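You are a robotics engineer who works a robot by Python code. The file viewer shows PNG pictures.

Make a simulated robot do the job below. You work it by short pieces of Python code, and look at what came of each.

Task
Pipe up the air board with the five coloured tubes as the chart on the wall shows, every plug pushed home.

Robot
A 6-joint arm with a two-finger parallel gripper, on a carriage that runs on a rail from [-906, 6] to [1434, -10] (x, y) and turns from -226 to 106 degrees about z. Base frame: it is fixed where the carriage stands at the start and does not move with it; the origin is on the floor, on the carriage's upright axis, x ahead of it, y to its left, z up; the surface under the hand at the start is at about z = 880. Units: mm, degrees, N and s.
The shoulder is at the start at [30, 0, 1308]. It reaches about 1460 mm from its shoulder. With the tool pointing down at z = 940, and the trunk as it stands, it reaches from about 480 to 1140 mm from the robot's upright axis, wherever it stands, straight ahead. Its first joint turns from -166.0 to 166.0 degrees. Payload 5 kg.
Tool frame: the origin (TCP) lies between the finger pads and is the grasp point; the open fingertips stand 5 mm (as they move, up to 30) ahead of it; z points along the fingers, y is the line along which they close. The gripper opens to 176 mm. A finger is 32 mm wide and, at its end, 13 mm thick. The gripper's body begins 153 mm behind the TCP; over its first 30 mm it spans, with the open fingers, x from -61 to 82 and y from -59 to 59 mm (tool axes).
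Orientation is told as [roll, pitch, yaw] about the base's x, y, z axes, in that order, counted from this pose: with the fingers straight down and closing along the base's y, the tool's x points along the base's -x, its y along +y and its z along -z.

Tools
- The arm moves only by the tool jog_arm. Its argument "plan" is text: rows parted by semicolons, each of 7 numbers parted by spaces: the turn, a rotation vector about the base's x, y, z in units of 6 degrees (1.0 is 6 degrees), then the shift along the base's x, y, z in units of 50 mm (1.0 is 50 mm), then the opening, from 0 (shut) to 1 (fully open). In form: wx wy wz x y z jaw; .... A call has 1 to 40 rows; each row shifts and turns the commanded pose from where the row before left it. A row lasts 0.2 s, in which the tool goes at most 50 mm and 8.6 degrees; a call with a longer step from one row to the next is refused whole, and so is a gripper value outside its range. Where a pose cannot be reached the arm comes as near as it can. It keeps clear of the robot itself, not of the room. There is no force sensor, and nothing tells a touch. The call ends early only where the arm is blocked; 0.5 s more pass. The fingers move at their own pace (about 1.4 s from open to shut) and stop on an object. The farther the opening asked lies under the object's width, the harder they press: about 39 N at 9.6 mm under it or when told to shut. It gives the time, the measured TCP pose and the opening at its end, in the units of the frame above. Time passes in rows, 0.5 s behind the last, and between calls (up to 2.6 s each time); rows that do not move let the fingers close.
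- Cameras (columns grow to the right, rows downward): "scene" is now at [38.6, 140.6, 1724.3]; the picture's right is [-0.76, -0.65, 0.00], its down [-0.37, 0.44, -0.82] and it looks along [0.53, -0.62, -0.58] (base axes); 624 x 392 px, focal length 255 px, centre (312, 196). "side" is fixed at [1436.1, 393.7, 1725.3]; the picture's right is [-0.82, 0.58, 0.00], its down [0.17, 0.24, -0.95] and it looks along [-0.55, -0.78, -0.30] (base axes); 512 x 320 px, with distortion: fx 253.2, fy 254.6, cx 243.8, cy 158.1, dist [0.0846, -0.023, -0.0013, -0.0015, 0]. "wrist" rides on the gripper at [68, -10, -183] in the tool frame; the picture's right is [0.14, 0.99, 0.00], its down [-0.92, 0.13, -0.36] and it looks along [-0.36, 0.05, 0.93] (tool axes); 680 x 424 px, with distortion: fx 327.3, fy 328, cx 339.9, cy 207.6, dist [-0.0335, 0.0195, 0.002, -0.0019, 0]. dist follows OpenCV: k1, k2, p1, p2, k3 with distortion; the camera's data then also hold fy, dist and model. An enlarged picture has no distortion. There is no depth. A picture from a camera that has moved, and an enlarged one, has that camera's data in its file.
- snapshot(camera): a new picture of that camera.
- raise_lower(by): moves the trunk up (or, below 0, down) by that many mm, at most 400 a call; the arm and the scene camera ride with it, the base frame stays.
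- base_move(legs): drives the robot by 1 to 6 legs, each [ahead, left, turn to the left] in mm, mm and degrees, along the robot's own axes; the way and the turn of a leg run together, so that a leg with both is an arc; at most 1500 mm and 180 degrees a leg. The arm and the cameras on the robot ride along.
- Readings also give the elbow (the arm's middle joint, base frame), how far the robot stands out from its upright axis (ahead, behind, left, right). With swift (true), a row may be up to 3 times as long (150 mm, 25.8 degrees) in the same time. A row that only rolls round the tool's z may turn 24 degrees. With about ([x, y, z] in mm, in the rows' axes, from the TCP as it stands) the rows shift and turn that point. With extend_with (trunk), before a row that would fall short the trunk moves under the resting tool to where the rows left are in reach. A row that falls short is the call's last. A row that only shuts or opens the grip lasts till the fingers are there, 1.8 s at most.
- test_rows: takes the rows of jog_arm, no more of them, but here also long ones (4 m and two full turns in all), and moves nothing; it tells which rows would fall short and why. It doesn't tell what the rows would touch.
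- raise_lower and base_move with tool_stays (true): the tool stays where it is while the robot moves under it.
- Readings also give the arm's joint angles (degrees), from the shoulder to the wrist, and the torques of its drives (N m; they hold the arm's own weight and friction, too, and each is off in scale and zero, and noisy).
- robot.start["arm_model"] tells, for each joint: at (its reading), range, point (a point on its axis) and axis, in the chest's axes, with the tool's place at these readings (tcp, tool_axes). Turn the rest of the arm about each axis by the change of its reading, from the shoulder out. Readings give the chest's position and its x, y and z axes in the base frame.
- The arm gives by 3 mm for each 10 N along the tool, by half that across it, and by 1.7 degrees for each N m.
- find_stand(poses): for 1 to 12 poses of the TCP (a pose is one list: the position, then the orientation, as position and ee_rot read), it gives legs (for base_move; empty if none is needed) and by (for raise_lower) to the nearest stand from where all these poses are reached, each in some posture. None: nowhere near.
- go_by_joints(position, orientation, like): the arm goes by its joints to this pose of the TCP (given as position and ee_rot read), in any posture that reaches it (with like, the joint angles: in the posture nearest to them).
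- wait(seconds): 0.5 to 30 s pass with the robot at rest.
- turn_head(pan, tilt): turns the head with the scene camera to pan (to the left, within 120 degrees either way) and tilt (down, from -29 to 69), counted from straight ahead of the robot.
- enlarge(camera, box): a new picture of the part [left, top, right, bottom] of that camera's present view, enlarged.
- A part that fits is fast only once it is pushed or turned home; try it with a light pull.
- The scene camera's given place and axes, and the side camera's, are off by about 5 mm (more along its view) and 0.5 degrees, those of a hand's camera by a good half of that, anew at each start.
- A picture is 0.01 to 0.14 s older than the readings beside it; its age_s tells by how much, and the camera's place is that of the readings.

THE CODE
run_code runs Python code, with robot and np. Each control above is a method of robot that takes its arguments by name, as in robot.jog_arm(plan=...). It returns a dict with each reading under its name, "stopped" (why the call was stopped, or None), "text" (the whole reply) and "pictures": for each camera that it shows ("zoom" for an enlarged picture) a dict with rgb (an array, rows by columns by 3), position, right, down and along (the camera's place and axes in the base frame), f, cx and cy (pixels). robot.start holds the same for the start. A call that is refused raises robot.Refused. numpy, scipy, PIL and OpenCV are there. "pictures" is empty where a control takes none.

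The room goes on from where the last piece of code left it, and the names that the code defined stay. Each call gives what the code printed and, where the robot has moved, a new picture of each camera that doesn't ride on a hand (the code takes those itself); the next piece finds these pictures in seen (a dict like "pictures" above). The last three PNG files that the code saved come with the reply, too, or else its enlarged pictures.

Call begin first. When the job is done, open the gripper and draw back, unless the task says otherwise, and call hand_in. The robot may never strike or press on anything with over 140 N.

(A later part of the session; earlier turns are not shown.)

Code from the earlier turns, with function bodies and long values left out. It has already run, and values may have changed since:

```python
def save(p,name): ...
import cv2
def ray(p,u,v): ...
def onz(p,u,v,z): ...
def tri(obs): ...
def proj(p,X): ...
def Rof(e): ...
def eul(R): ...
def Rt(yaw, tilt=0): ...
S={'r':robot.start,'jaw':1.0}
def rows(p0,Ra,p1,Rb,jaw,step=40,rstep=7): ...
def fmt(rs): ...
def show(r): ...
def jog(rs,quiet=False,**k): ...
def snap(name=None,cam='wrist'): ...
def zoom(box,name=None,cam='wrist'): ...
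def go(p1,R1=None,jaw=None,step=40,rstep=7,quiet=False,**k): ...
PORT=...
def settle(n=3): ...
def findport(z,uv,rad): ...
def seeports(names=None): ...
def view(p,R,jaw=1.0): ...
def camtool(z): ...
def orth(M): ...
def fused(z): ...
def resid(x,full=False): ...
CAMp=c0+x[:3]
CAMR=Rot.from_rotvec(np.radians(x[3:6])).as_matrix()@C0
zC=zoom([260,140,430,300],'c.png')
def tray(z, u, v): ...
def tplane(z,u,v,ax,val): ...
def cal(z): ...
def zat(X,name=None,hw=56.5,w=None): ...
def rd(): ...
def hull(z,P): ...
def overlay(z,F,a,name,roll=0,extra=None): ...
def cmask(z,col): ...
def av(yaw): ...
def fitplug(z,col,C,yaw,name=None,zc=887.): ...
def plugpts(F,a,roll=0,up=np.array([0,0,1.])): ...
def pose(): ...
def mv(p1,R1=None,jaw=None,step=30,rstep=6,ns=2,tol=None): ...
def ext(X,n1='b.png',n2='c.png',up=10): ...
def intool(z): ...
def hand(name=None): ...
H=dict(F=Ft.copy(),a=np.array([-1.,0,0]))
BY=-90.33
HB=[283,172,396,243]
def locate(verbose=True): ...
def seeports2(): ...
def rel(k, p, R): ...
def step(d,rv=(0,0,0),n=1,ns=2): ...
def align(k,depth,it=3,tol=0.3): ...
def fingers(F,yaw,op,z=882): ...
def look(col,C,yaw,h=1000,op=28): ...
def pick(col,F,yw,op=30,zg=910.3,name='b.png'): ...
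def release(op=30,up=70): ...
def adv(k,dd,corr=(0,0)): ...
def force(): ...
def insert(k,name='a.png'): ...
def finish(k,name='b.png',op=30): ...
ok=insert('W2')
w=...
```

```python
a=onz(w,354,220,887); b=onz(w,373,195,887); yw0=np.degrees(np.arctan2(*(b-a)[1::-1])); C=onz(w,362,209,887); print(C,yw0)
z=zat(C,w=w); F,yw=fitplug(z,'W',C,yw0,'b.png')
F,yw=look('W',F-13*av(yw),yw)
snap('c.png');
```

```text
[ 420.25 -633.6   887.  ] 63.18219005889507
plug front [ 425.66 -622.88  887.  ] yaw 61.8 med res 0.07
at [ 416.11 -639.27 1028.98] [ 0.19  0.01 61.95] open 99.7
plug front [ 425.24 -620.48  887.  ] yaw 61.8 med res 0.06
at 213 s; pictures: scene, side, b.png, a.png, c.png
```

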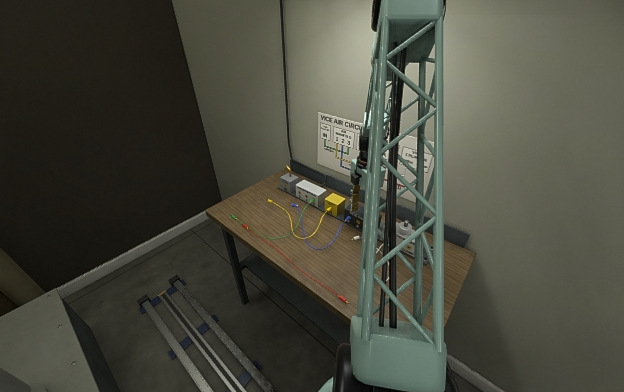

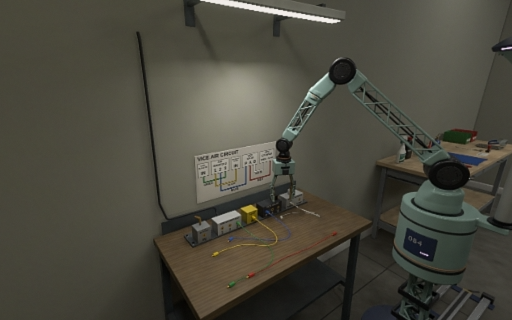

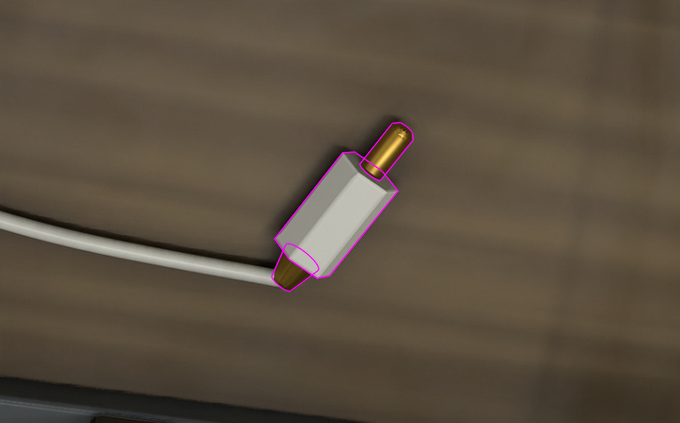

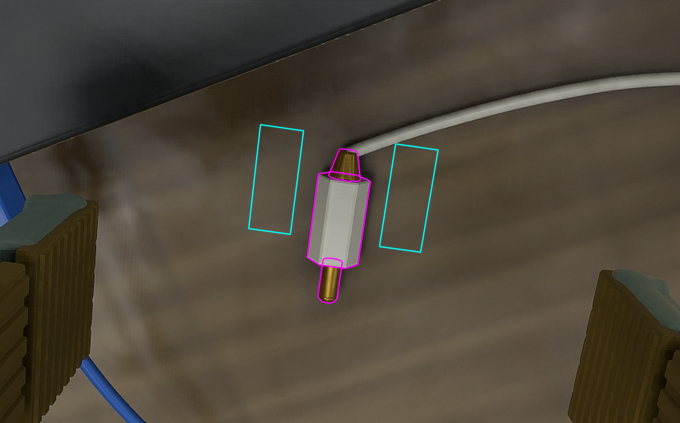

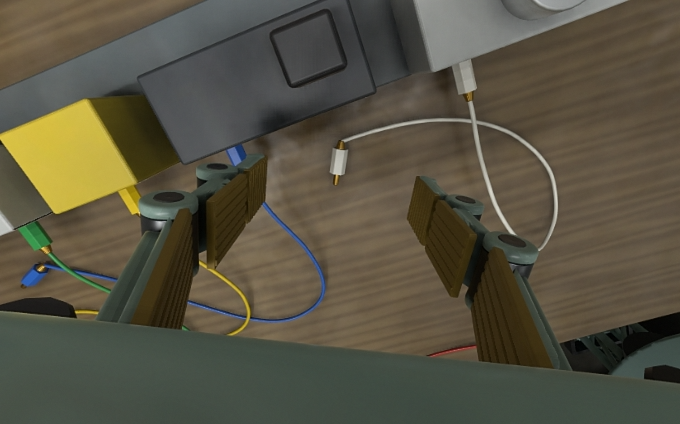

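```python
print(tplane(zC,125,105,0,17),tplane(zC,45,205,0,17))
def cmask(z,col):
    im=cv2.GaussianBlur(np.asarray(z['rgb']).astype(np.float32),(0,0),1.0); R_,G_,B_=im[...,0],im[...,1],im[...,2]
    return {'G':(G_>1.3*R_)&(G_>1.15*B_)&(G_>30),'B':(B_>1.5*R_)&(B_>1.2*G_)&(B_>40),'R':(R_>2*G_)&(R_>50),
            'Y':(B_<0.42*G_)&(G_>0.79*R_)&(G_>60),'W':(G_>0.925*R_)&(G_<1.06*R_)&(B_>0.76*R_)&(G_>50)}[col]
BACK=19.3
g=F-BACK*av(yw)
mv([g[0],g[1],1025],Rt(yw),26/176); settle(2)
mv([g[0],g[1],940],Rt(yw),step=15,tol=1.2)
z=zat(F-13*av(yw)); F2,yw2=fitplug(z,'W',F-13*av(yw),yw,'a.png')
ext(F,up=20);
```

```text
[ 17.   -40.34 -32.63] [ 17.   -40.61 -81.53]
at [ 416.14 -638.12 1025.55] [ 0.09  0.06 61.92] open 26.0
at [ 415.51 -637.68  939.9 ] [-0.02  0.11 61.9 ] open 25.9
plug front [ 426.88 -618.28  887.  ] yaw 62.1 med res 0.22
at 217 s; pictures: scene, side, a.png, b.png, c.png
```

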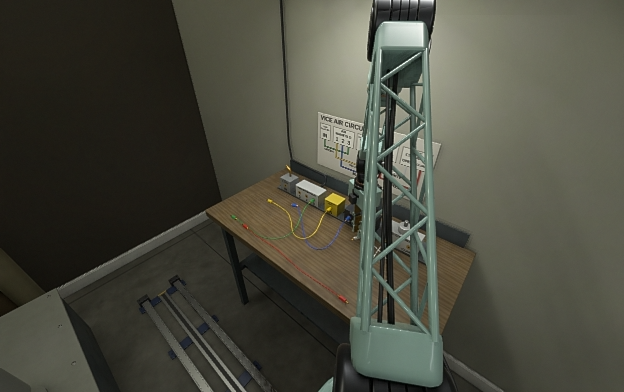

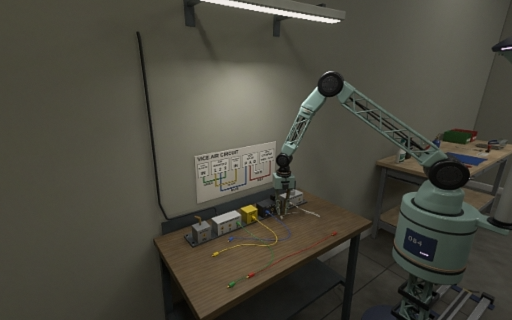

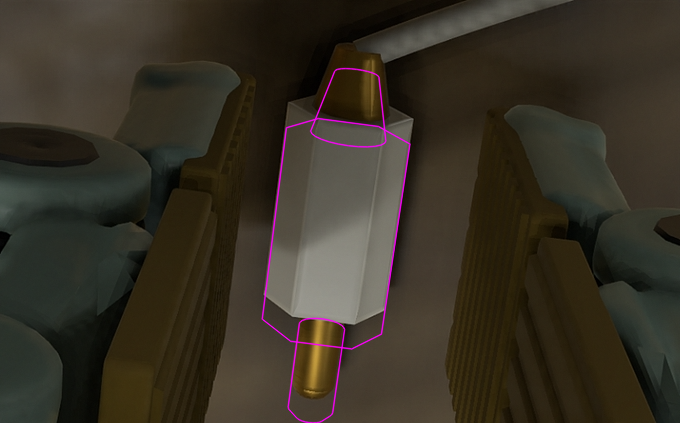

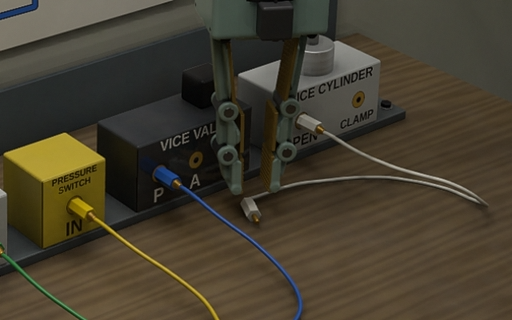

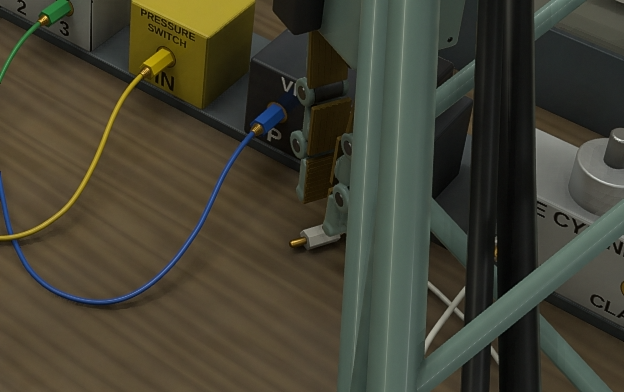

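```python
p1,R=mv([g[0],g[1],910.3],Rt(yw),step=10,tol=1.2)
Ft=R.T@(F-p1); print(Ft)
S['jaw']=0.0; settle(1); settle(2); p2,R=rd(); print('closed',S['r']['opening'],p2)
H.update(F=np.array([Ft[0],0.1,(p1[2]+p2[2])/4+910.3/2-887]),a=np.array([-1.,0,0])); print(H)
hand('a.png')
mv([p2[0]+5,p2[1]+20,965],step=10)
mv([450,-540,985],Rt(-20),step=10,rstep=5)
zoom([230,185,350,260],'b.png',cam='side');
hand('c.png');
```

```text
at [ 415.8  -636.52  910.89] [ 0.15 -0.26 61.97] open 25.9
[-18.49  -0.85  23.97]
closed 16.2 [ 415.55 -636.57  910.89]
{'F': array([-18.49,   0.1 ,  23.6 ]), 'a': array([-1.,  0.,  0.])}
at [ 419.83 -617.59  965.41] [ 0.12 -0.22 62.03] open 16.2
at [ 452.24 -538.74  985.96] [  0.1    0.11 -20.22] open 16.2
at 225 s; pictures: scene, side, a.png, b.png, c.png
```

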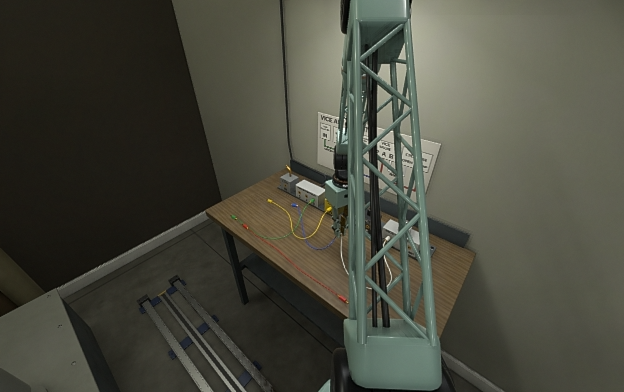

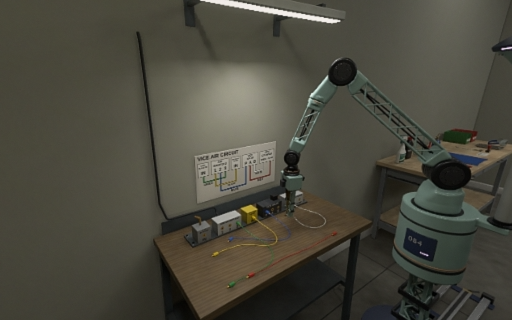

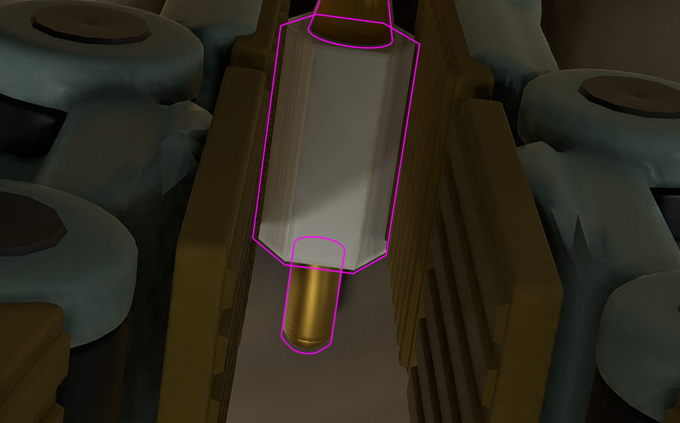

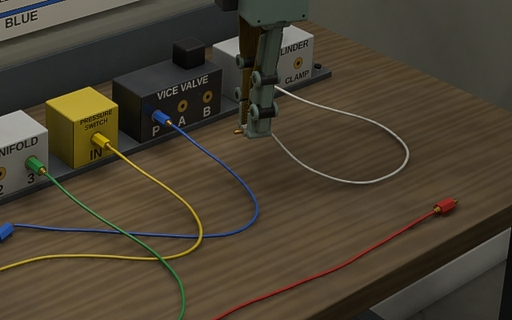

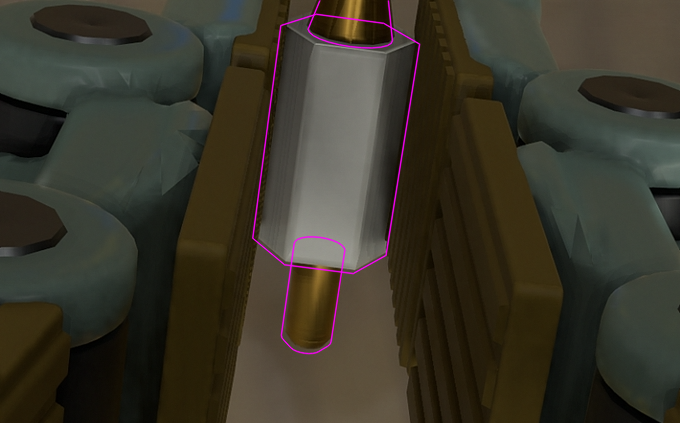

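```python
H['F']=np.array([-18.2,0.15,23.6])
mv([410,-580,980],Rt(BY),step=10,rstep=5)
mv([399.3,-620,972],Rt(BY),step=15)
snap('a.png')
align('W1',-5,tol=0.4); hand('b.png');
```

```text
at [ 410.2  -581.1   980.32] [  0.12  -0.22 -90.17] open 16.2
at [ 398.86 -620.83  970.44] [ -0.07  -0.28 -90.54] open 16.2
  ports ['W1', 'R2'] corr [-0.17  0.92  0.01  0.   -0.   -0.03] px 0.00
  tip rel [ -1.02 -36.87  17.12] ang [-0.25  0.28]
  ports ['R2'] corr [-0.51 -0.3   0.75 -0.01  0.03  0.01] px 0.00
  tip rel [-0.04 -4.45  0.61] ang [-0.16 -0.06]
  ports ['R2'] corr [-0.24 -0.43  0.46 -0.01  0.02  0.01] px 0.00
  tip rel [ 0.06 -5.02  0.06] ang [-0.15  0.02]
at 232 s; pictures: scene, side, a.png, b.png
```

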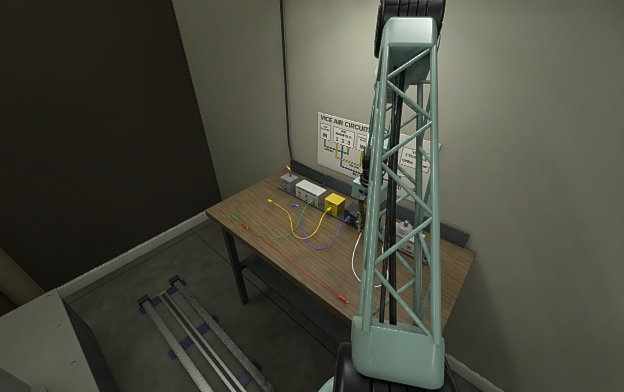

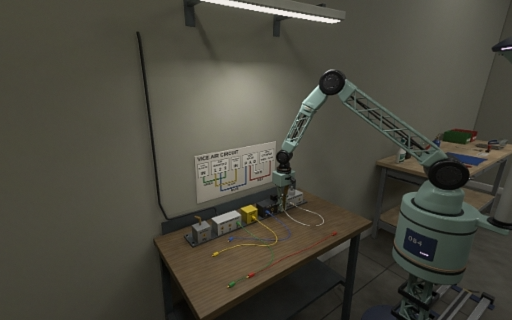

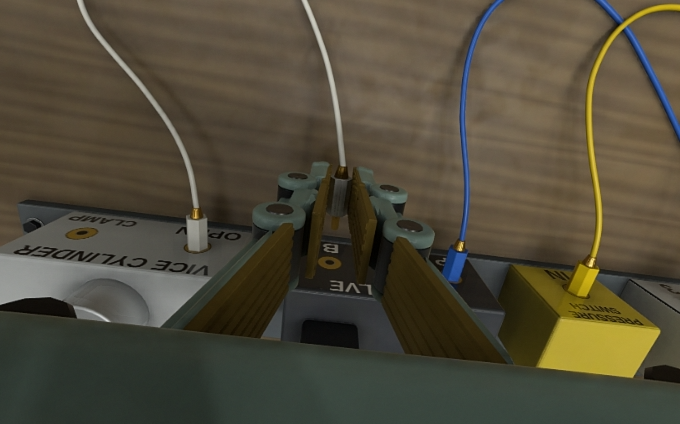

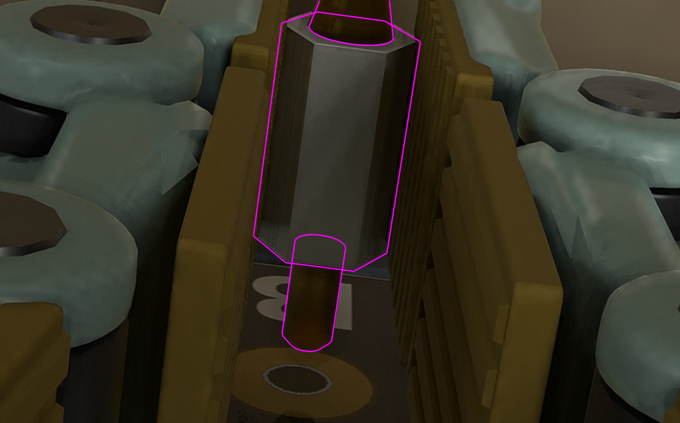

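```python
def chk(k,u,v):
    p,R=locate(False); z=intool(zoom(HB)); Pt=R.T@(PORT[k]-p); print('pred',proj(z,Pt)[0],'seen',(u,v),'mm/px %.3f'%((Pt-CAMp)@CAMR[:,2]/z['f']))
chk('W1',297,379)
```

```text
pred [299.49 381.08] seen (297, 379) mm/px 0.121
at 232 s; pictures: 1085_zoom.png, 1086_zoom.png, 1087_zoom.png
```

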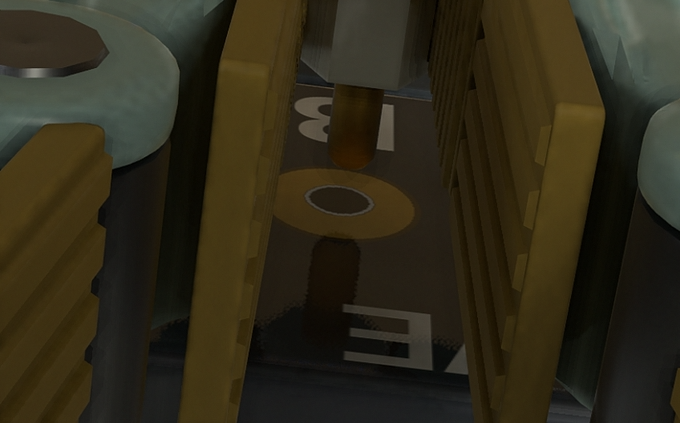

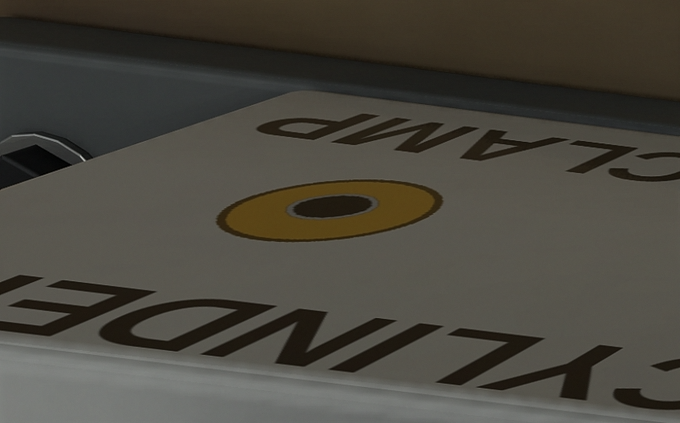

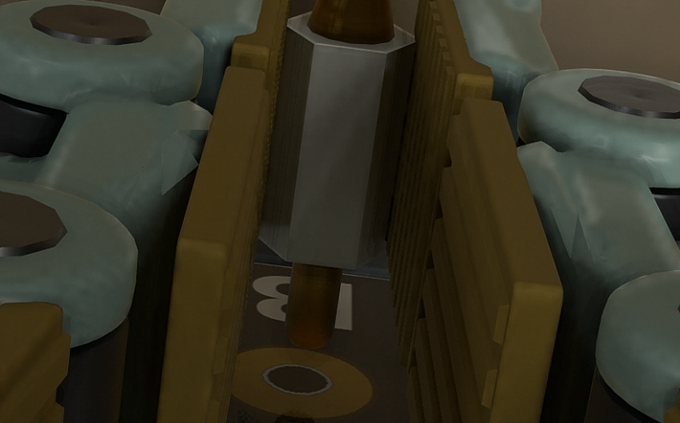

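```python
ok=insert('W1')
if ok:
    finish('W1')
    mv([800,-540,1120],Rt(BY),jaw=1.0,step=40); settle(2)
    w=cal(snap('c.png'))
```

```text
adv 3.5 tip [-0.01 -1.92  0.27] ang [-0.19 -0.01] F -0.4 n 1
adv 3.5 tip [-0.06  1.92 -0.56] ang [-0.18 -0.  ] F 0.5 n 1
adv 3.0 tip [0.01 3.75 0.94] ang [-0.23 -0.02] F 2.4 n 1
adv 3.0 tip [0.1  6.5  0.68] ang [-0.29  0.11] F 2.9 n 1
adv 3.0 tip [0.02 7.82 0.6 ] ang [-0.25 -0.09] F 6.7 n 1
adv 3.0 tip [-0.33  9.21  0.48] ang [-0.18 -0.36] F 10.3 n 1
adv 3.0 tip [-0.49 13.31 -0.09] ang [-0.19 -0.26] F 9.8 n 1
adv 3.0 tip [-0.37 13.53  0.05] ang [-0.17 -0.61] F 18.2 n 1
adv 2.0 tip [-0.41 13.51 -0.24] ang [-0.11 -0.7 ] F 22.8 n 1
adv -7.1 tip [-0.19 13.18  0.1 ] ang [-0.11  0.02] F 5.4 n 1
adv -1.5 tip [-0.31 13.26 -0.  ] ang [-0.15  0.16] F 1.1 n 1
adv -1.5 tip [-0.38 13.66  0.39] ang [-0.31  0.39] F -3.7 n 1
adv -1.5 tip [-0.02 13.43  0.67] ang [-0.39  0.48] F -7.8 n 1
HELD 13.511381660207036 13.433801146719677
adv 4.4 tip [-0.27 13.19  0.59] ang [-0.28 -0.02] F 2.0 n 1
at [ 400.16 -668.81 1028.1 ] [ -0.05   0.04 -90.51] open 30.6
at [ 797.51 -540.89 1120.17] [ -0.31  -0.21 -90.42] open 175.9
at 249 s; pictures: scene, side, a.png, b.png, c.png
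```

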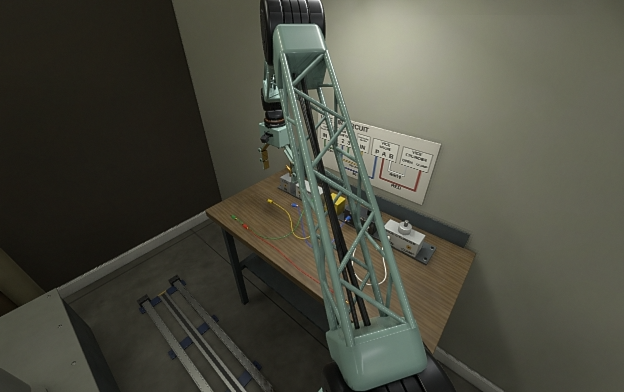

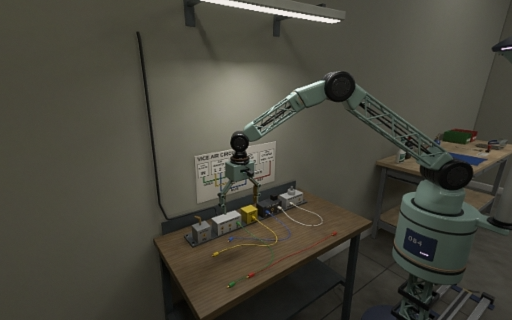

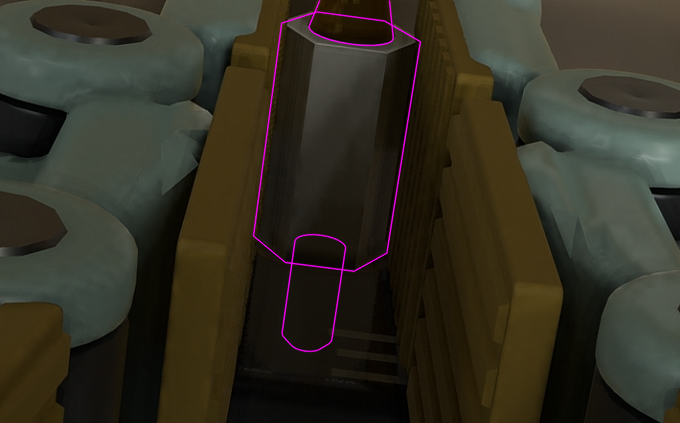

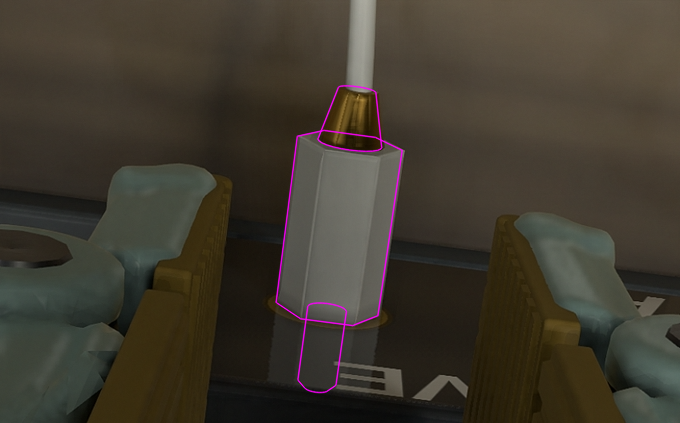

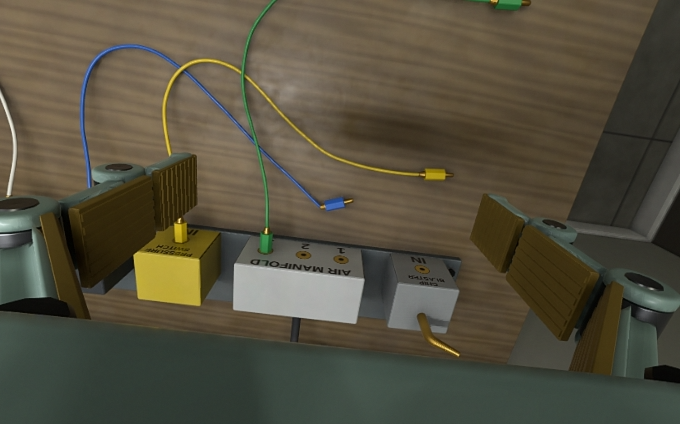

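```python
BACK=20.0
a=onz(w,321,207,887); b=onz(w,353,201,887); yw0=np.degrees(np.arctan2(*(b-a)[1::-1])); C=onz(w,335,204,887); print(C,yw0)
CY=onz(w,435,174,887)
F,yw=look('B',C,yw0)
snap('c.png');
```

```text
[ 802.76 -630.83  887.  ] 18.77436940657126
at [ 799.22 -631.42 1029.08] [-0.06  0.4  18.83] open 100.0
plug front [ 815.5  -625.27  887.  ] yaw 20.6 med res 0.06
at 253 s; pictures: scene, side, a.png, c.png
```

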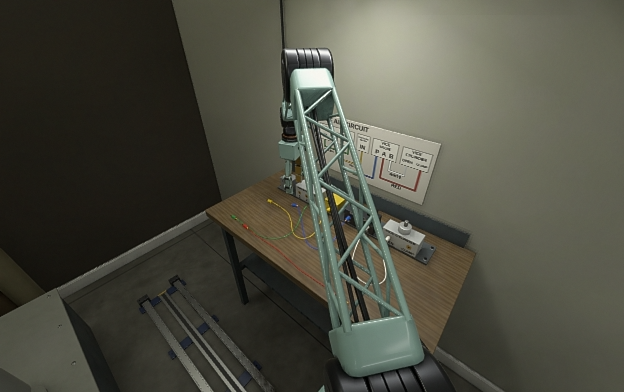

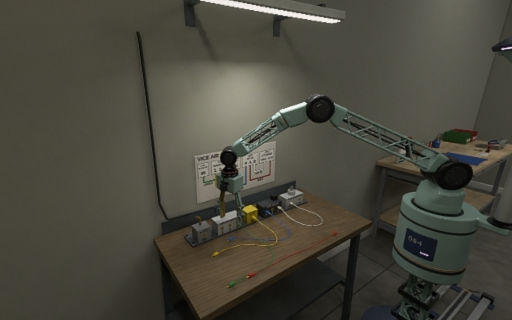

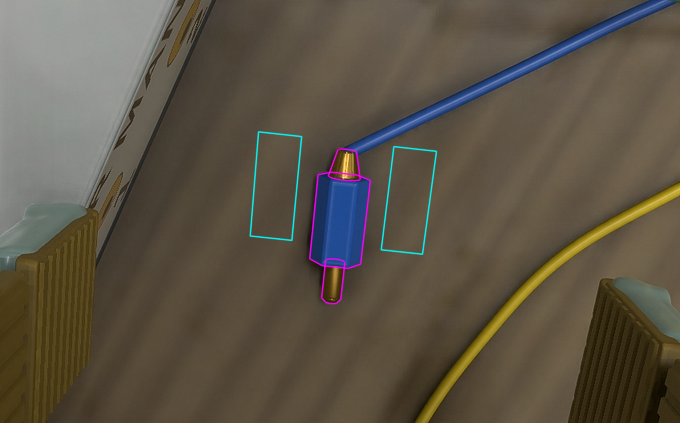

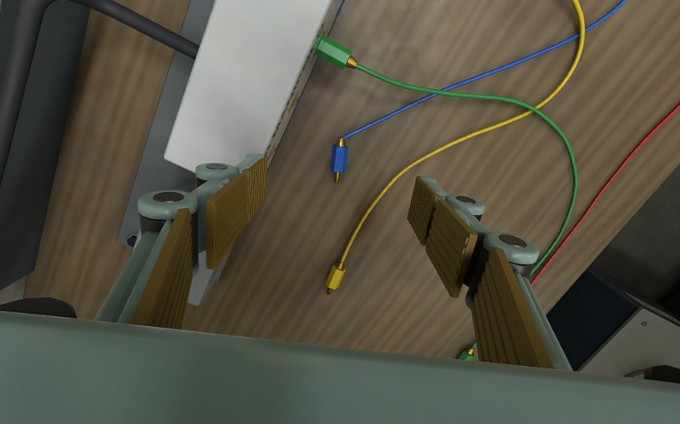

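```python
def pick(col,F,yw,op=27,zg=910.3,name='b.png'):
    S['jaw']=op/176; settle(1); settle(1)
    g=F-BACK*av(yw)
    mv([g[0],g[1],935],Rt(yw),step=20,tol=1.2)
    z=zat(F-13*av(yw)); F2,yw2=fitplug(z,col,F-13*av(yw),yw)
    if np.linalg.norm(F2-F)>2.5 or abs(yw2-yw)>2: overlay(z,F2,av(yw2),name); raise RuntimeError('fits differ')
    F=(F+F2)/2; yw=(yw+yw2)/2
    g=F-BACK*av(yw); tq0=np.array(S['r']['joint torques'])
    p1,R=mv([g[0],g[1],zg],Rt(yw),step=10,tol=1.2)
    z=zat(F-13*av(yw)); F,yw=fitplug(z,col,F-13*av(yw),yw)
    Ft=R.T@(F-p1); print('in tool',Ft,'dtq',np.array(S['r']['joint torques'])-tq0)
    S['jaw']=0.0; settle(1); settle(2); p2,R=rd(); print('closed',S['r']['opening'],p2)
    zt=((p1[2]+p2[2])/2+zg)/2-887-0.4
    Ft=CAMp+(Ft-CAMp)*(zt-CAMp[2])/(Ft[2]-CAMp[2]); Ft[1]=0.1
    H.update(F=Ft,a=np.array([-1.,0,0])); print('H',Ft)
    hand(name); return F,yw
pick('B',F,yw,name='a.png')
p,R=rd()
mv([p[0]+3,p[1]+12,950],step=10)
mv([790,-615,958],Rt(BY),step=10,rstep=6)
mv([769.5,-630,958],Rt(BY),step=10)
snap('b.png')
align('B1',-5,tol=0.4); hand('c.png');
```

```text
at [ 796.91 -631.06  935.05] [-0.24 -0.07 20.67] open 27.1
plug front [ 814.95 -624.58  887.  ] yaw 20.6 med res 0.06
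at [ 796.22 -631.58  910.16] [-0.14  0.09 20.62] open 27.1
plug front [ 815.04 -624.8   887.  ] yaw 20.3 med res 0.09
in tool [-20.04  -0.23  23.12] dtq [-0.38 -0.21 -0.38  0.47 -0.07  0.18 -0.04]
closed 16.0 [ 796.31 -631.73  910.05]
H [-19.91   0.1   22.8 ]
at [ 799.56 -620.92  950.62] [ 0.2   0.12 20.57] open 16.0
at [ 788.8  -614.54  957.53] [ -0.06   0.07 -90.2 ] open 16.0
at [ 769.4  -629.57  959.36] [ -0.03   0.11 -90.1 ] open 16.0
  ports ['G1', 'B1'] corr [ 0.42  0.08  0.05 -0.   -0.04 -0.07] px 0.01
  tip rel [  0.15 -27.74   6.09] ang [ 0.16 -0.11]
  ports ['G1'] corr [ 0.36  0.28  0.12  0.   -0.01  0.01] px 0.00
  tip rel [ 0.46 -5.   -0.72] ang [ 0.24 -0.01]
  ports ['G1'] corr [ 0.21  0.18  0.08  0.   -0.    0.01] px 0.00
  tip rel [ 0.34 -4.74  0.35] ang [ 0.2  -0.04]
at 269 s; pictures: scene, side, a.png, b.png, c.png
```

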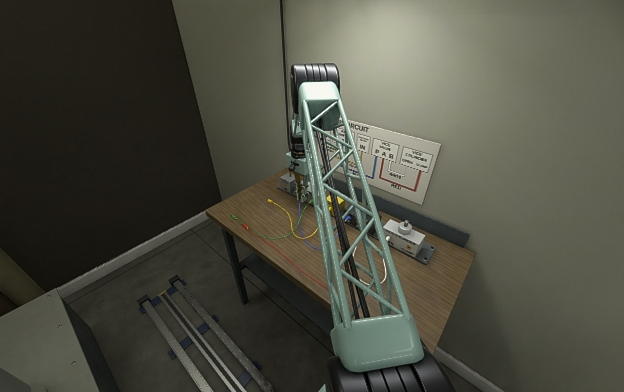

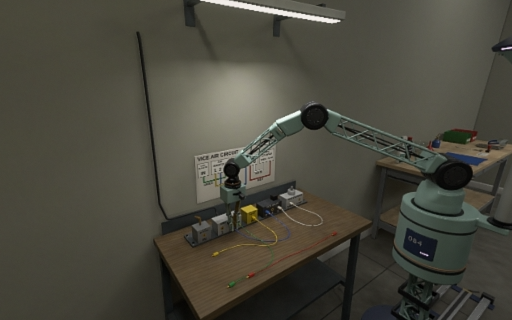

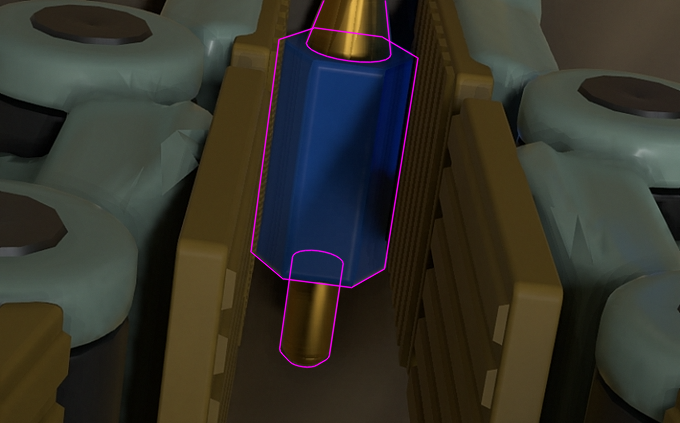

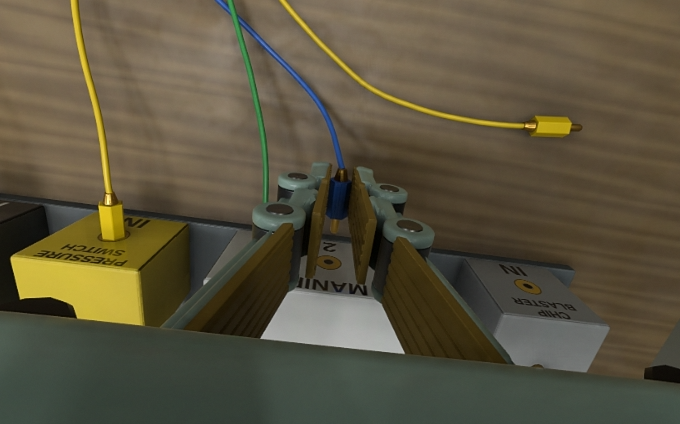

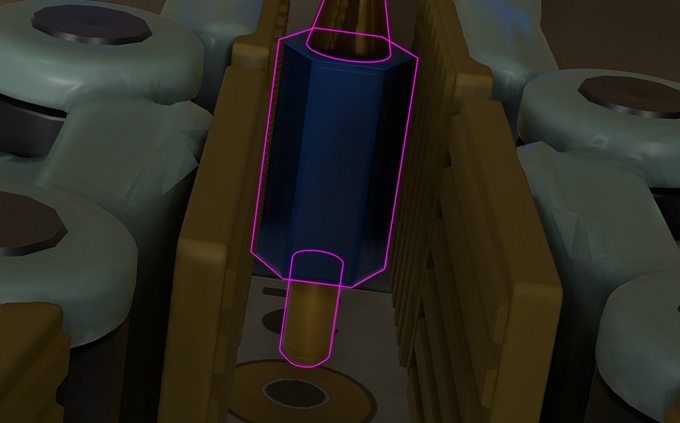

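```python
findport0=findport
def findport(z,uv,rad):
    b=findport0(z,uv,rad)
    if b: return b
    im=cv2.GaussianBlur(np.asarray(z['rgb']).astype(np.float32),(0,0),1.0); R_,G_,B_=im[...,0],im[...,1],im[...,2]
    sat=(R_-B_)/(R_+1); best=None
    for th in (0.55,0.5,0.6,0.45):
        ring=(sat>th)&(R_>30)
        n,lab,st,cen=cv2.connectedComponentsWithStats((~ring).astype(np.uint8),connectivity=4)
        for i in range(1,n):
            a=st[i,4]
            if a<0.2*np.pi*rad**2 or a>1.6*np.pi*rad**2: continue
            m=(lab==i).astype(np.uint8); c=max(cv2.findContours(m,cv2.RETR_EXTERNAL,cv2.CHAIN_APPROX_NONE)[0],key=len)
            if len(c)<12: continue
            e=cv2.fitEllipse(c); ea=np.pi*(e[1][0]+1)*(e[1][1]+1)/4
            if abs(ea/a-1)>0.07 or not 1.9*rad<max(e[1])<2.7*rad: continue
            d=np.linalg.norm(cen[i]-uv)
            if d<2.5*rad: return (d,cen[i],e)
    return None
chk('B1',296,393)
align('B1',-5,it=1,tol=0.5)
ok=insert('B1')
if ok:
    finish('B1',op=27)
    F,yw=look('Y',CY,3); snap('c.png')
```

```text
pred [295.09 393.27] seen (296, 393) mm/px 0.121
  ports ['G1', 'B1'] corr [ 0.15  0.2   0.15 -0.   -0.    0.01] px 0.00
  tip rel [ 0.28 -4.77  0.43] ang [ 0.2  -0.04]
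adv 3.3 tip [ 0.63 -0.82  0.13] ang [ 0.2  -0.14] F -0.4 n 1
adv 3.5 tip [-0.12  2.11 -0.02] ang [ 0.23 -0.04] F 1.0 n 1
adv 3.0 tip [-0.56  3.79  0.26] ang [ 0.26 -0.12] F 2.6 n 1
adv 3.0 tip [-0.69  6.58  0.54] ang [ 0.25 -0.19] F 3.8 n 1
adv 3.0 tip [-0.1   7.9  -0.17] ang [ 0.16 -0.34] F 6.9 n 1
adv 3.0 tip [ 0.09  9.48 -0.3 ] ang [ 0.24 -0.52] F 11.0 n 1
adv 3.0 tip [ 0.45 13.88 -0.58] ang [ 0.19 -0.4 ] F 9.8 n 1
adv 3.0 tip [ 0.01 13.63 -0.35] ang [ 0.1 -0.6] F 16.1 n 1
adv 2.0 tip [ 0.25 13.89 -0.53] ang [ 0.17 -0.74] F 21.3 n 1
adv -6.7 tip [ 0.13 13.66 -0.4 ] ang [ 0.22 -0.25] F 5.0 n 1
adv -1.5 tip [-0.08 13.72  0.14] ang [ 0.31 -0.03] F 1.6 n 1
adv -1.5 tip [-0.11 13.67  0.12] ang [0.32 0.07] F -1.1 n 1
adv -1.5 tip [ 0.34 13.74 -0.36] ang [0.27 0.23] F -5.1 n 1
HELD 13.89008950486493 13.74392392441378
adv 3.6 tip [ 0.07 13.66 -0.06] ang [ 0.32 -0.17] F 0.3 n 1
at [ 767.86 -670.19 1029.58] [  0.12   0.08 -90.48] open 27.5
at [ 925.69 -569.83 1028.74] [-0.3   0.01  3.01] open 99.4
plug front [ 942.53 -568.28  887.  ] yaw 6.3 med res 0.08
at 285 s; pictures: scene, side, b.png, a.png, c.png
```

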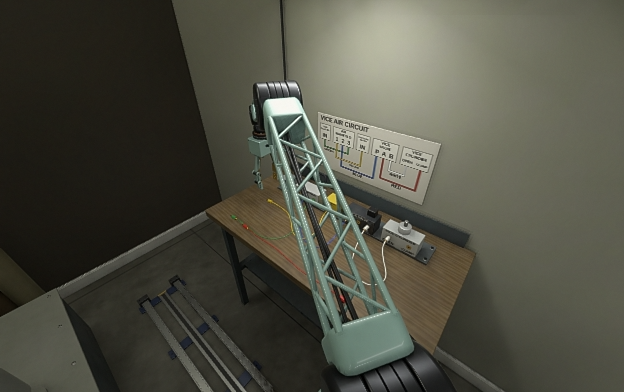

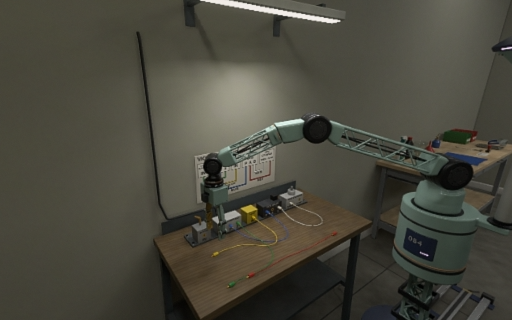

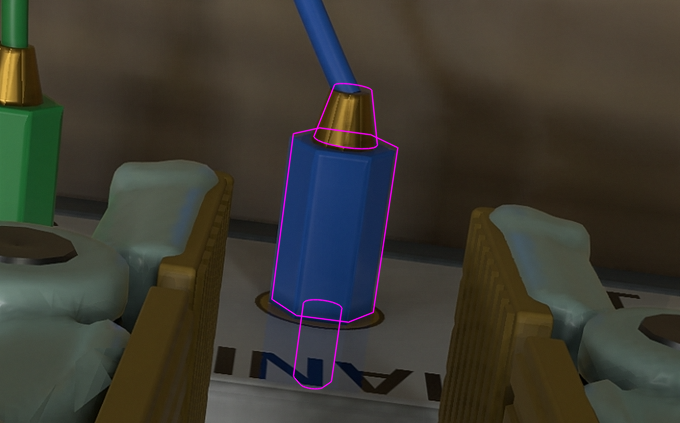

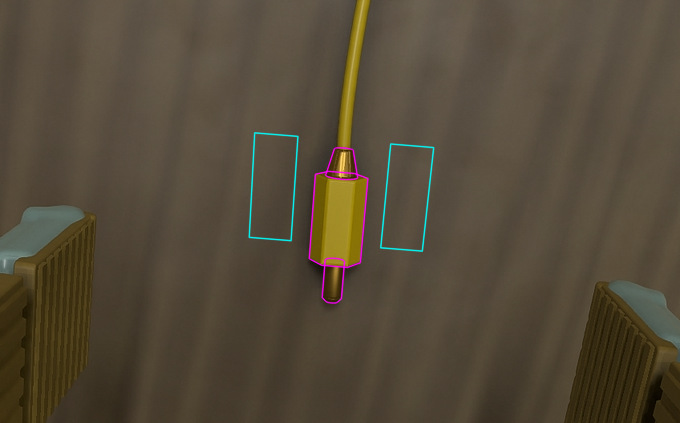

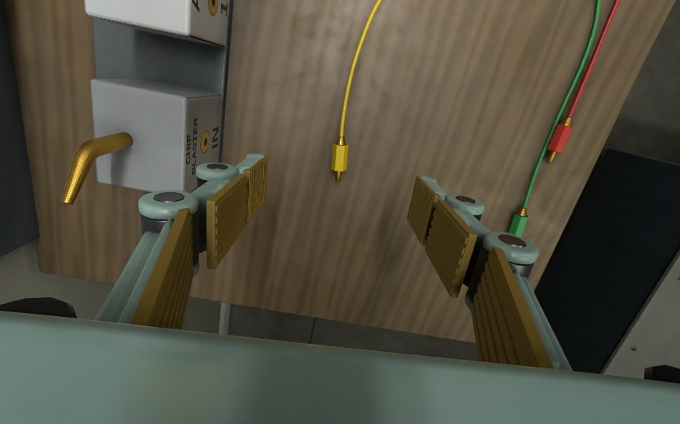

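```python
pick('Y',F,yw,name='a.png')
p,R=rd()
mv([p[0]-3,p[1],955],step=10)
mv([850,-605,960],Rt(BY),step=10,rstep=6)
mv([819.5,-630,960],Rt(BY),step=10)
snap('b.png')
align('Y1',-5,tol=0.4); hand('c.png');
```

```text
at [ 922.26 -570.9   934.32] [-0.    0.09  6.21] open 26.7
plug front [ 941.93 -569.66  887.  ] yaw 6.2 med res 0.05
at [ 922.83 -570.94  910.34] [-0.    0.14  6.23] open 26.7
plug front [ 942.47 -569.62  887.  ] yaw 6.0 med res 0.11
in tool [-19.73  -0.81  23.29] dtq [-0.71  0.72  0.04  0.31 -0.04  0.16 -0.08]
closed 16.1 [ 922.82 -570.92  910.34]
H [-19.58   0.1   22.92]
at [ 919.1  -570.78  954.25] [0.06 0.13 6.17] open 16.1
at [ 850.1  -604.66  959.91] [  0.23  -0.19 -90.19] open 16.1
at [ 819.84 -630.56  961.36] [ -0.26  -0.02 -90.6 ] open 16.1
  ports ['G1', 'Y1'] corr [ 0.56  0.88  0.02  0.   -0.02 -0.01] px 0.01
  tip rel [  0.41 -28.18   7.92] ang [-0.28  0.01]
  ports ['G1', 'Y1'] corr [ 0.47  0.18 -0.03  0.    0.01  0.02] px 0.00
  tip rel [-0.97 -4.98 -0.5 ] ang [-0.25  0.09]
  ports ['G1', 'Y1'] corr [ 0.48 -0.    0.59 -0.   -0.    0.02] px 0.01
  tip rel [ 0.39 -5.01 -0.71] ang [-0.24  0.07]
  ports ['G1', 'Y1'] corr [ 0.33  0.45  0.26 -0.    0.01  0.05] px 0.01
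  tip rel [ 0.32 -4.91  0.36] ang [-0.25  0.06]
at 302 s; pictures: scene, side, a.png, b.png, c.png
```

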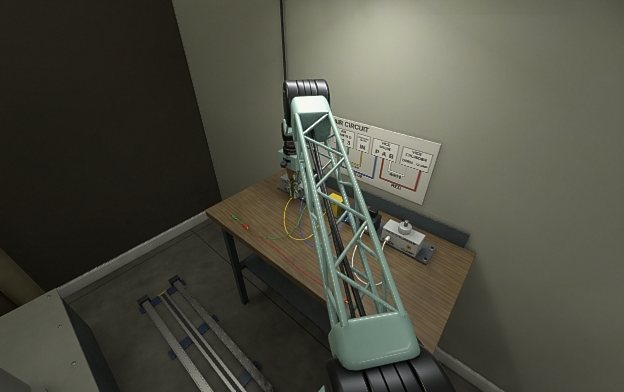

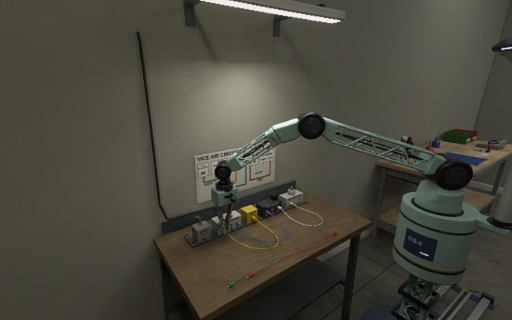

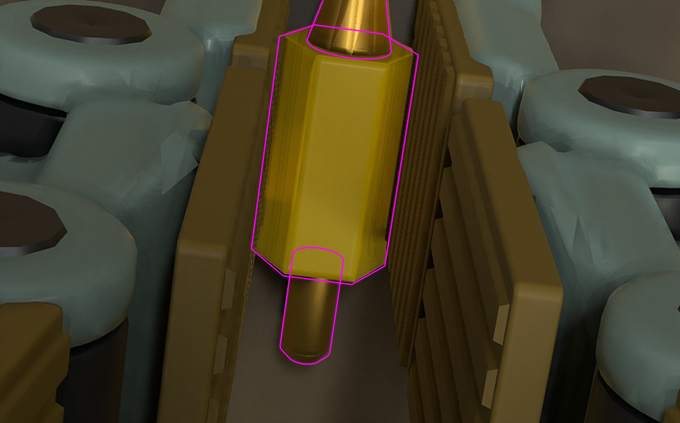

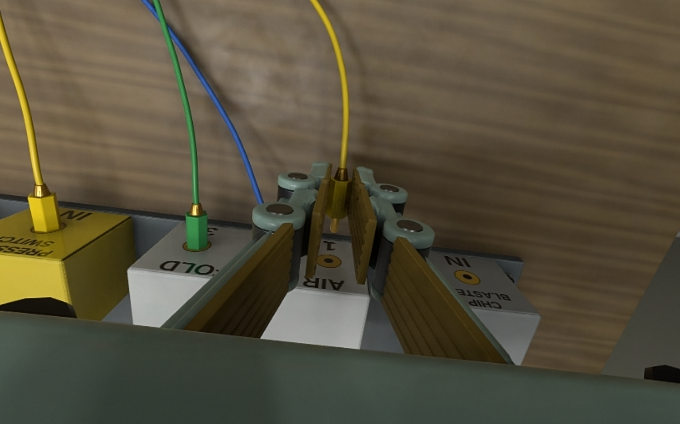

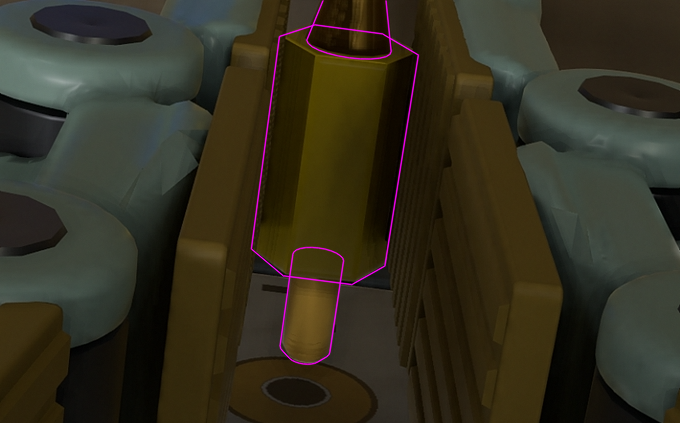

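```python
ok=insert('Y1')
if ok:
    finish('Y1',op=27)
    mv([760,-540,1120],Rt(BY),step=30)
    S['jaw']=1.0; settle(1); settle(2)
    w=cal(snap('c.png'))
```

```text
adv 3.4 tip [-0.01 -1.34 -0.68] ang [-0.28  0.09] F -0.5 n 1
adv 3.5 tip [-0.26  1.47  0.22] ang [-0.27  0.09] F -0.5 n 1
adv 3.0 tip [ 0.03  3.84 -0.13] ang [-0.19 -0.11] F 2.5 n 1
adv 3.0 tip [ 0.    6.71 -0.22] ang [-0.3  -0.05] F 2.9 n 1
adv 3.0 tip [-0.01  7.9  -0.1 ] ang [-0.23 -0.18] F 6.6 n 1
adv 3.0 tip [-0.11  9.15  0.1 ] ang [-0.29 -0.34] F 11.0 n 1
adv 3.0 tip [ 0.01 13.25 -0.07] ang [-0.24 -0.33] F 8.6 n 1
adv 3.0 tip [ 0.21 13.56 -0.4 ] ang [-0.21 -0.6 ] F 13.6 n 1
adv 2.0 tip [-0.1 13.5  0.1] ang [-0.17 -0.91] F 20.1 n 1
adv -6.3 tip [-0.08 13.48  0.13] ang [-0.19 -0.32] F 7.5 n 1
adv -1.5 tip [ 0.28 13.67 -0.52] ang [-0.22 -0.02] F 1.0 n 1
adv -1.5 tip [ 0.31 13.66 -0.52] ang [-0.22  0.08] F -3.7 n 1
adv -1.5 tip [ 0.13 13.42 -0.04] ang [-0.21  0.28] F -6.0 n 1
HELD 13.502853718002662 13.42230378310293
adv 3.9 tip [ 0.35 13.82 -0.61] ang [-0.13 -0.09] F 2.5 n 1
at [ 819.93 -671.19 1029.19] [ -0.32   0.09 -90.61] open 27.3
at [ 759.2  -540.11 1119.46] [  0.28  -0.43 -90.1 ] open 27.3
at 318 s; pictures: scene, side, a.png, b.png, c.png
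```

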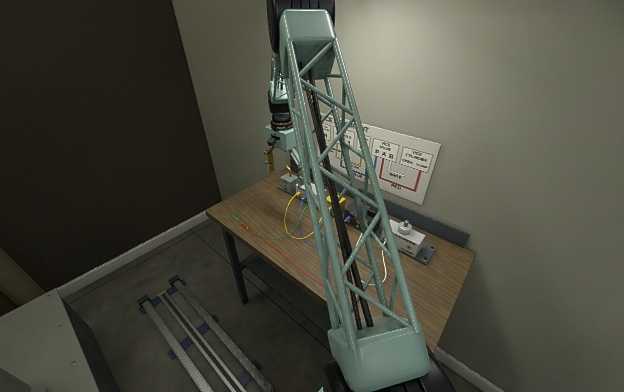

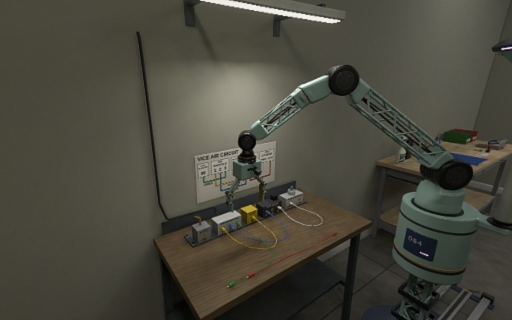

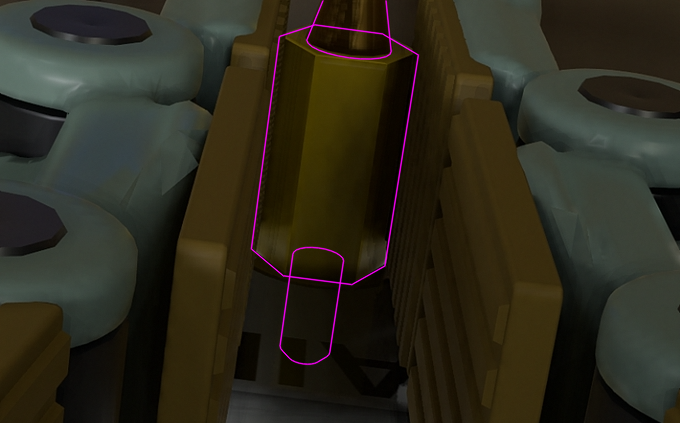

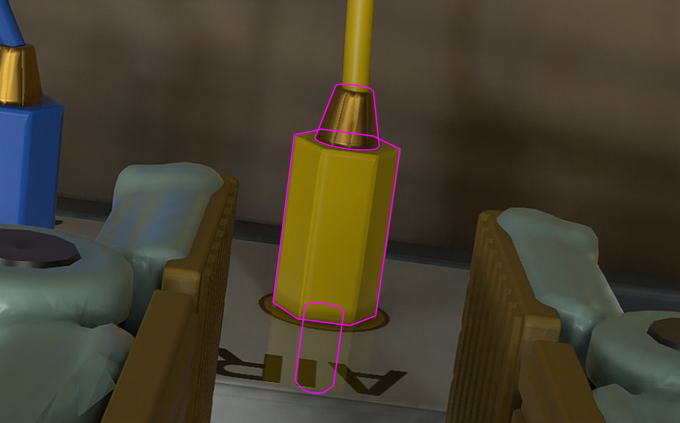

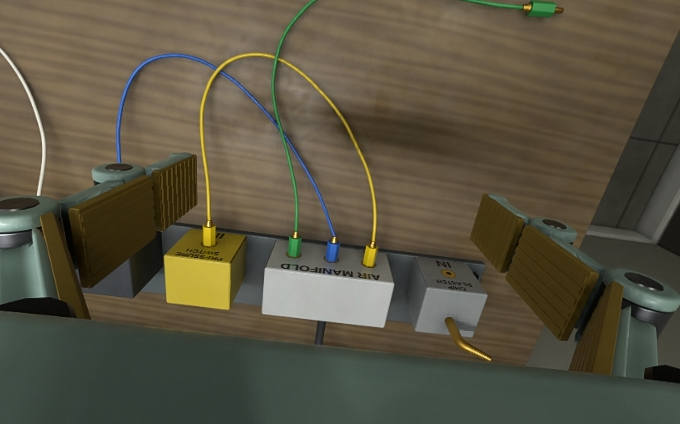

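```python
CG=onz(w,541,9,887); print(CG)
locate()
r=robot.base_move(legs=[[150,0,0]]); S['r']=r; print(r['text'])
settle(2)
S['psd']=3.0
locate()
mv([720,-540,1120],Rt(BY,10)); settle(2); locate()
mv([930,-590,1060],Rt(BY,10)); settle(2); locate()
snap('a.png');
```

```text
[ 966.29 -363.11  887.  ]
  ports ['G1'] corr [ 1.15  0.35  0.08  0.01 -0.03  0.03] px 0.01
clock: 319.8
position: [909.1, -540.6, 1120.9]
ee_rot: [0.0, -0.2, -90.0]
opening: 176.1
joint angles: [36.4, 47.8, 0.0, 80.9, -0.3, 51.2, 53.8]
joint torques: [1.49, -66.43, 1.28, -16.71, 0.35, 0.1, 0.13]
elbow: [592.9, -304.0, 1710.1]
trunk travel left (down, up): [-275.0, 75.0]
robot x, y, heading: [152.0, 0.6, 0.1]
stands out: [1516.0, 1286.0, 355.0, 608.0]
chest position: [148.6, -1.0, 1307.8]
chest axes: [[1.0, 0.0003, 0.0], [-0.0003, 1.0, 0.0001], [0.0, -0.0001, 1.0]]
head pan, tilt: [-49.8, 35.3]
  ports ['G1'] corr [-0.11  0.23 -0.14  0.    0.   -0.  ] px 0.00
at [ 718.58 -539.71 1121.05] [ -0.19 -10.03 -90.38] open 176.1
  ports [] corr [0. 0. 0. 0. 0. 0.] px -1.00
at [ 930.98 -590.33 1059.82] [  0.19 -10.13 -90.14] open 176.1
  ports ['G1'] corr [ 0.02  0.98 -0.63  0.   -0.    0.  ] px 0.00
at 326 s; pictures: scene, side, a.png
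```

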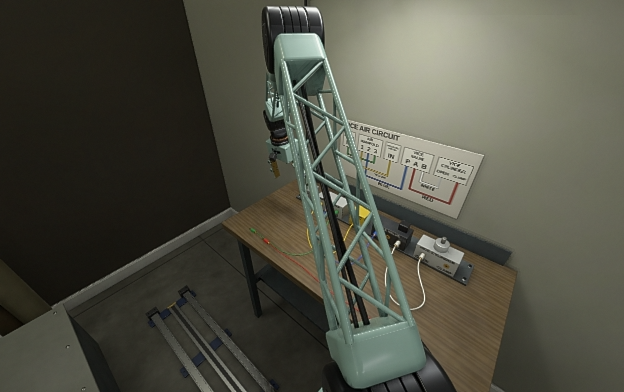

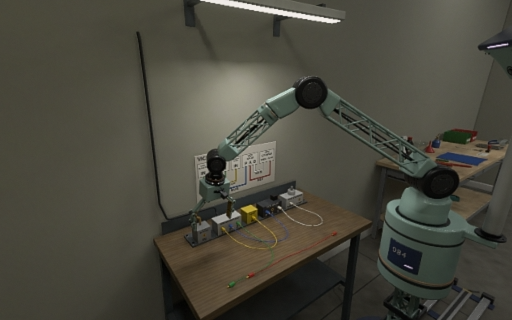

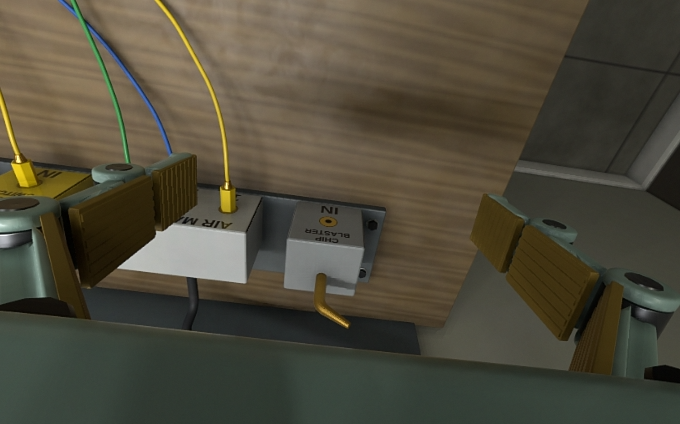

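```python
S['psd']=0.6
F,yw=look('G',CG,3)
zat([870,-358,887],'b.png',hw=110); snap('c.png');
```

```text
at [ 961.68 -363.07 1030.28] [-0.07  0.15  2.77] open 100.2
plug front [ 979.6  -360.63  887.  ] yaw 4.2 med res 0.08
at 329 s; pictures: scene, side, a.png, b.png, c.png
```

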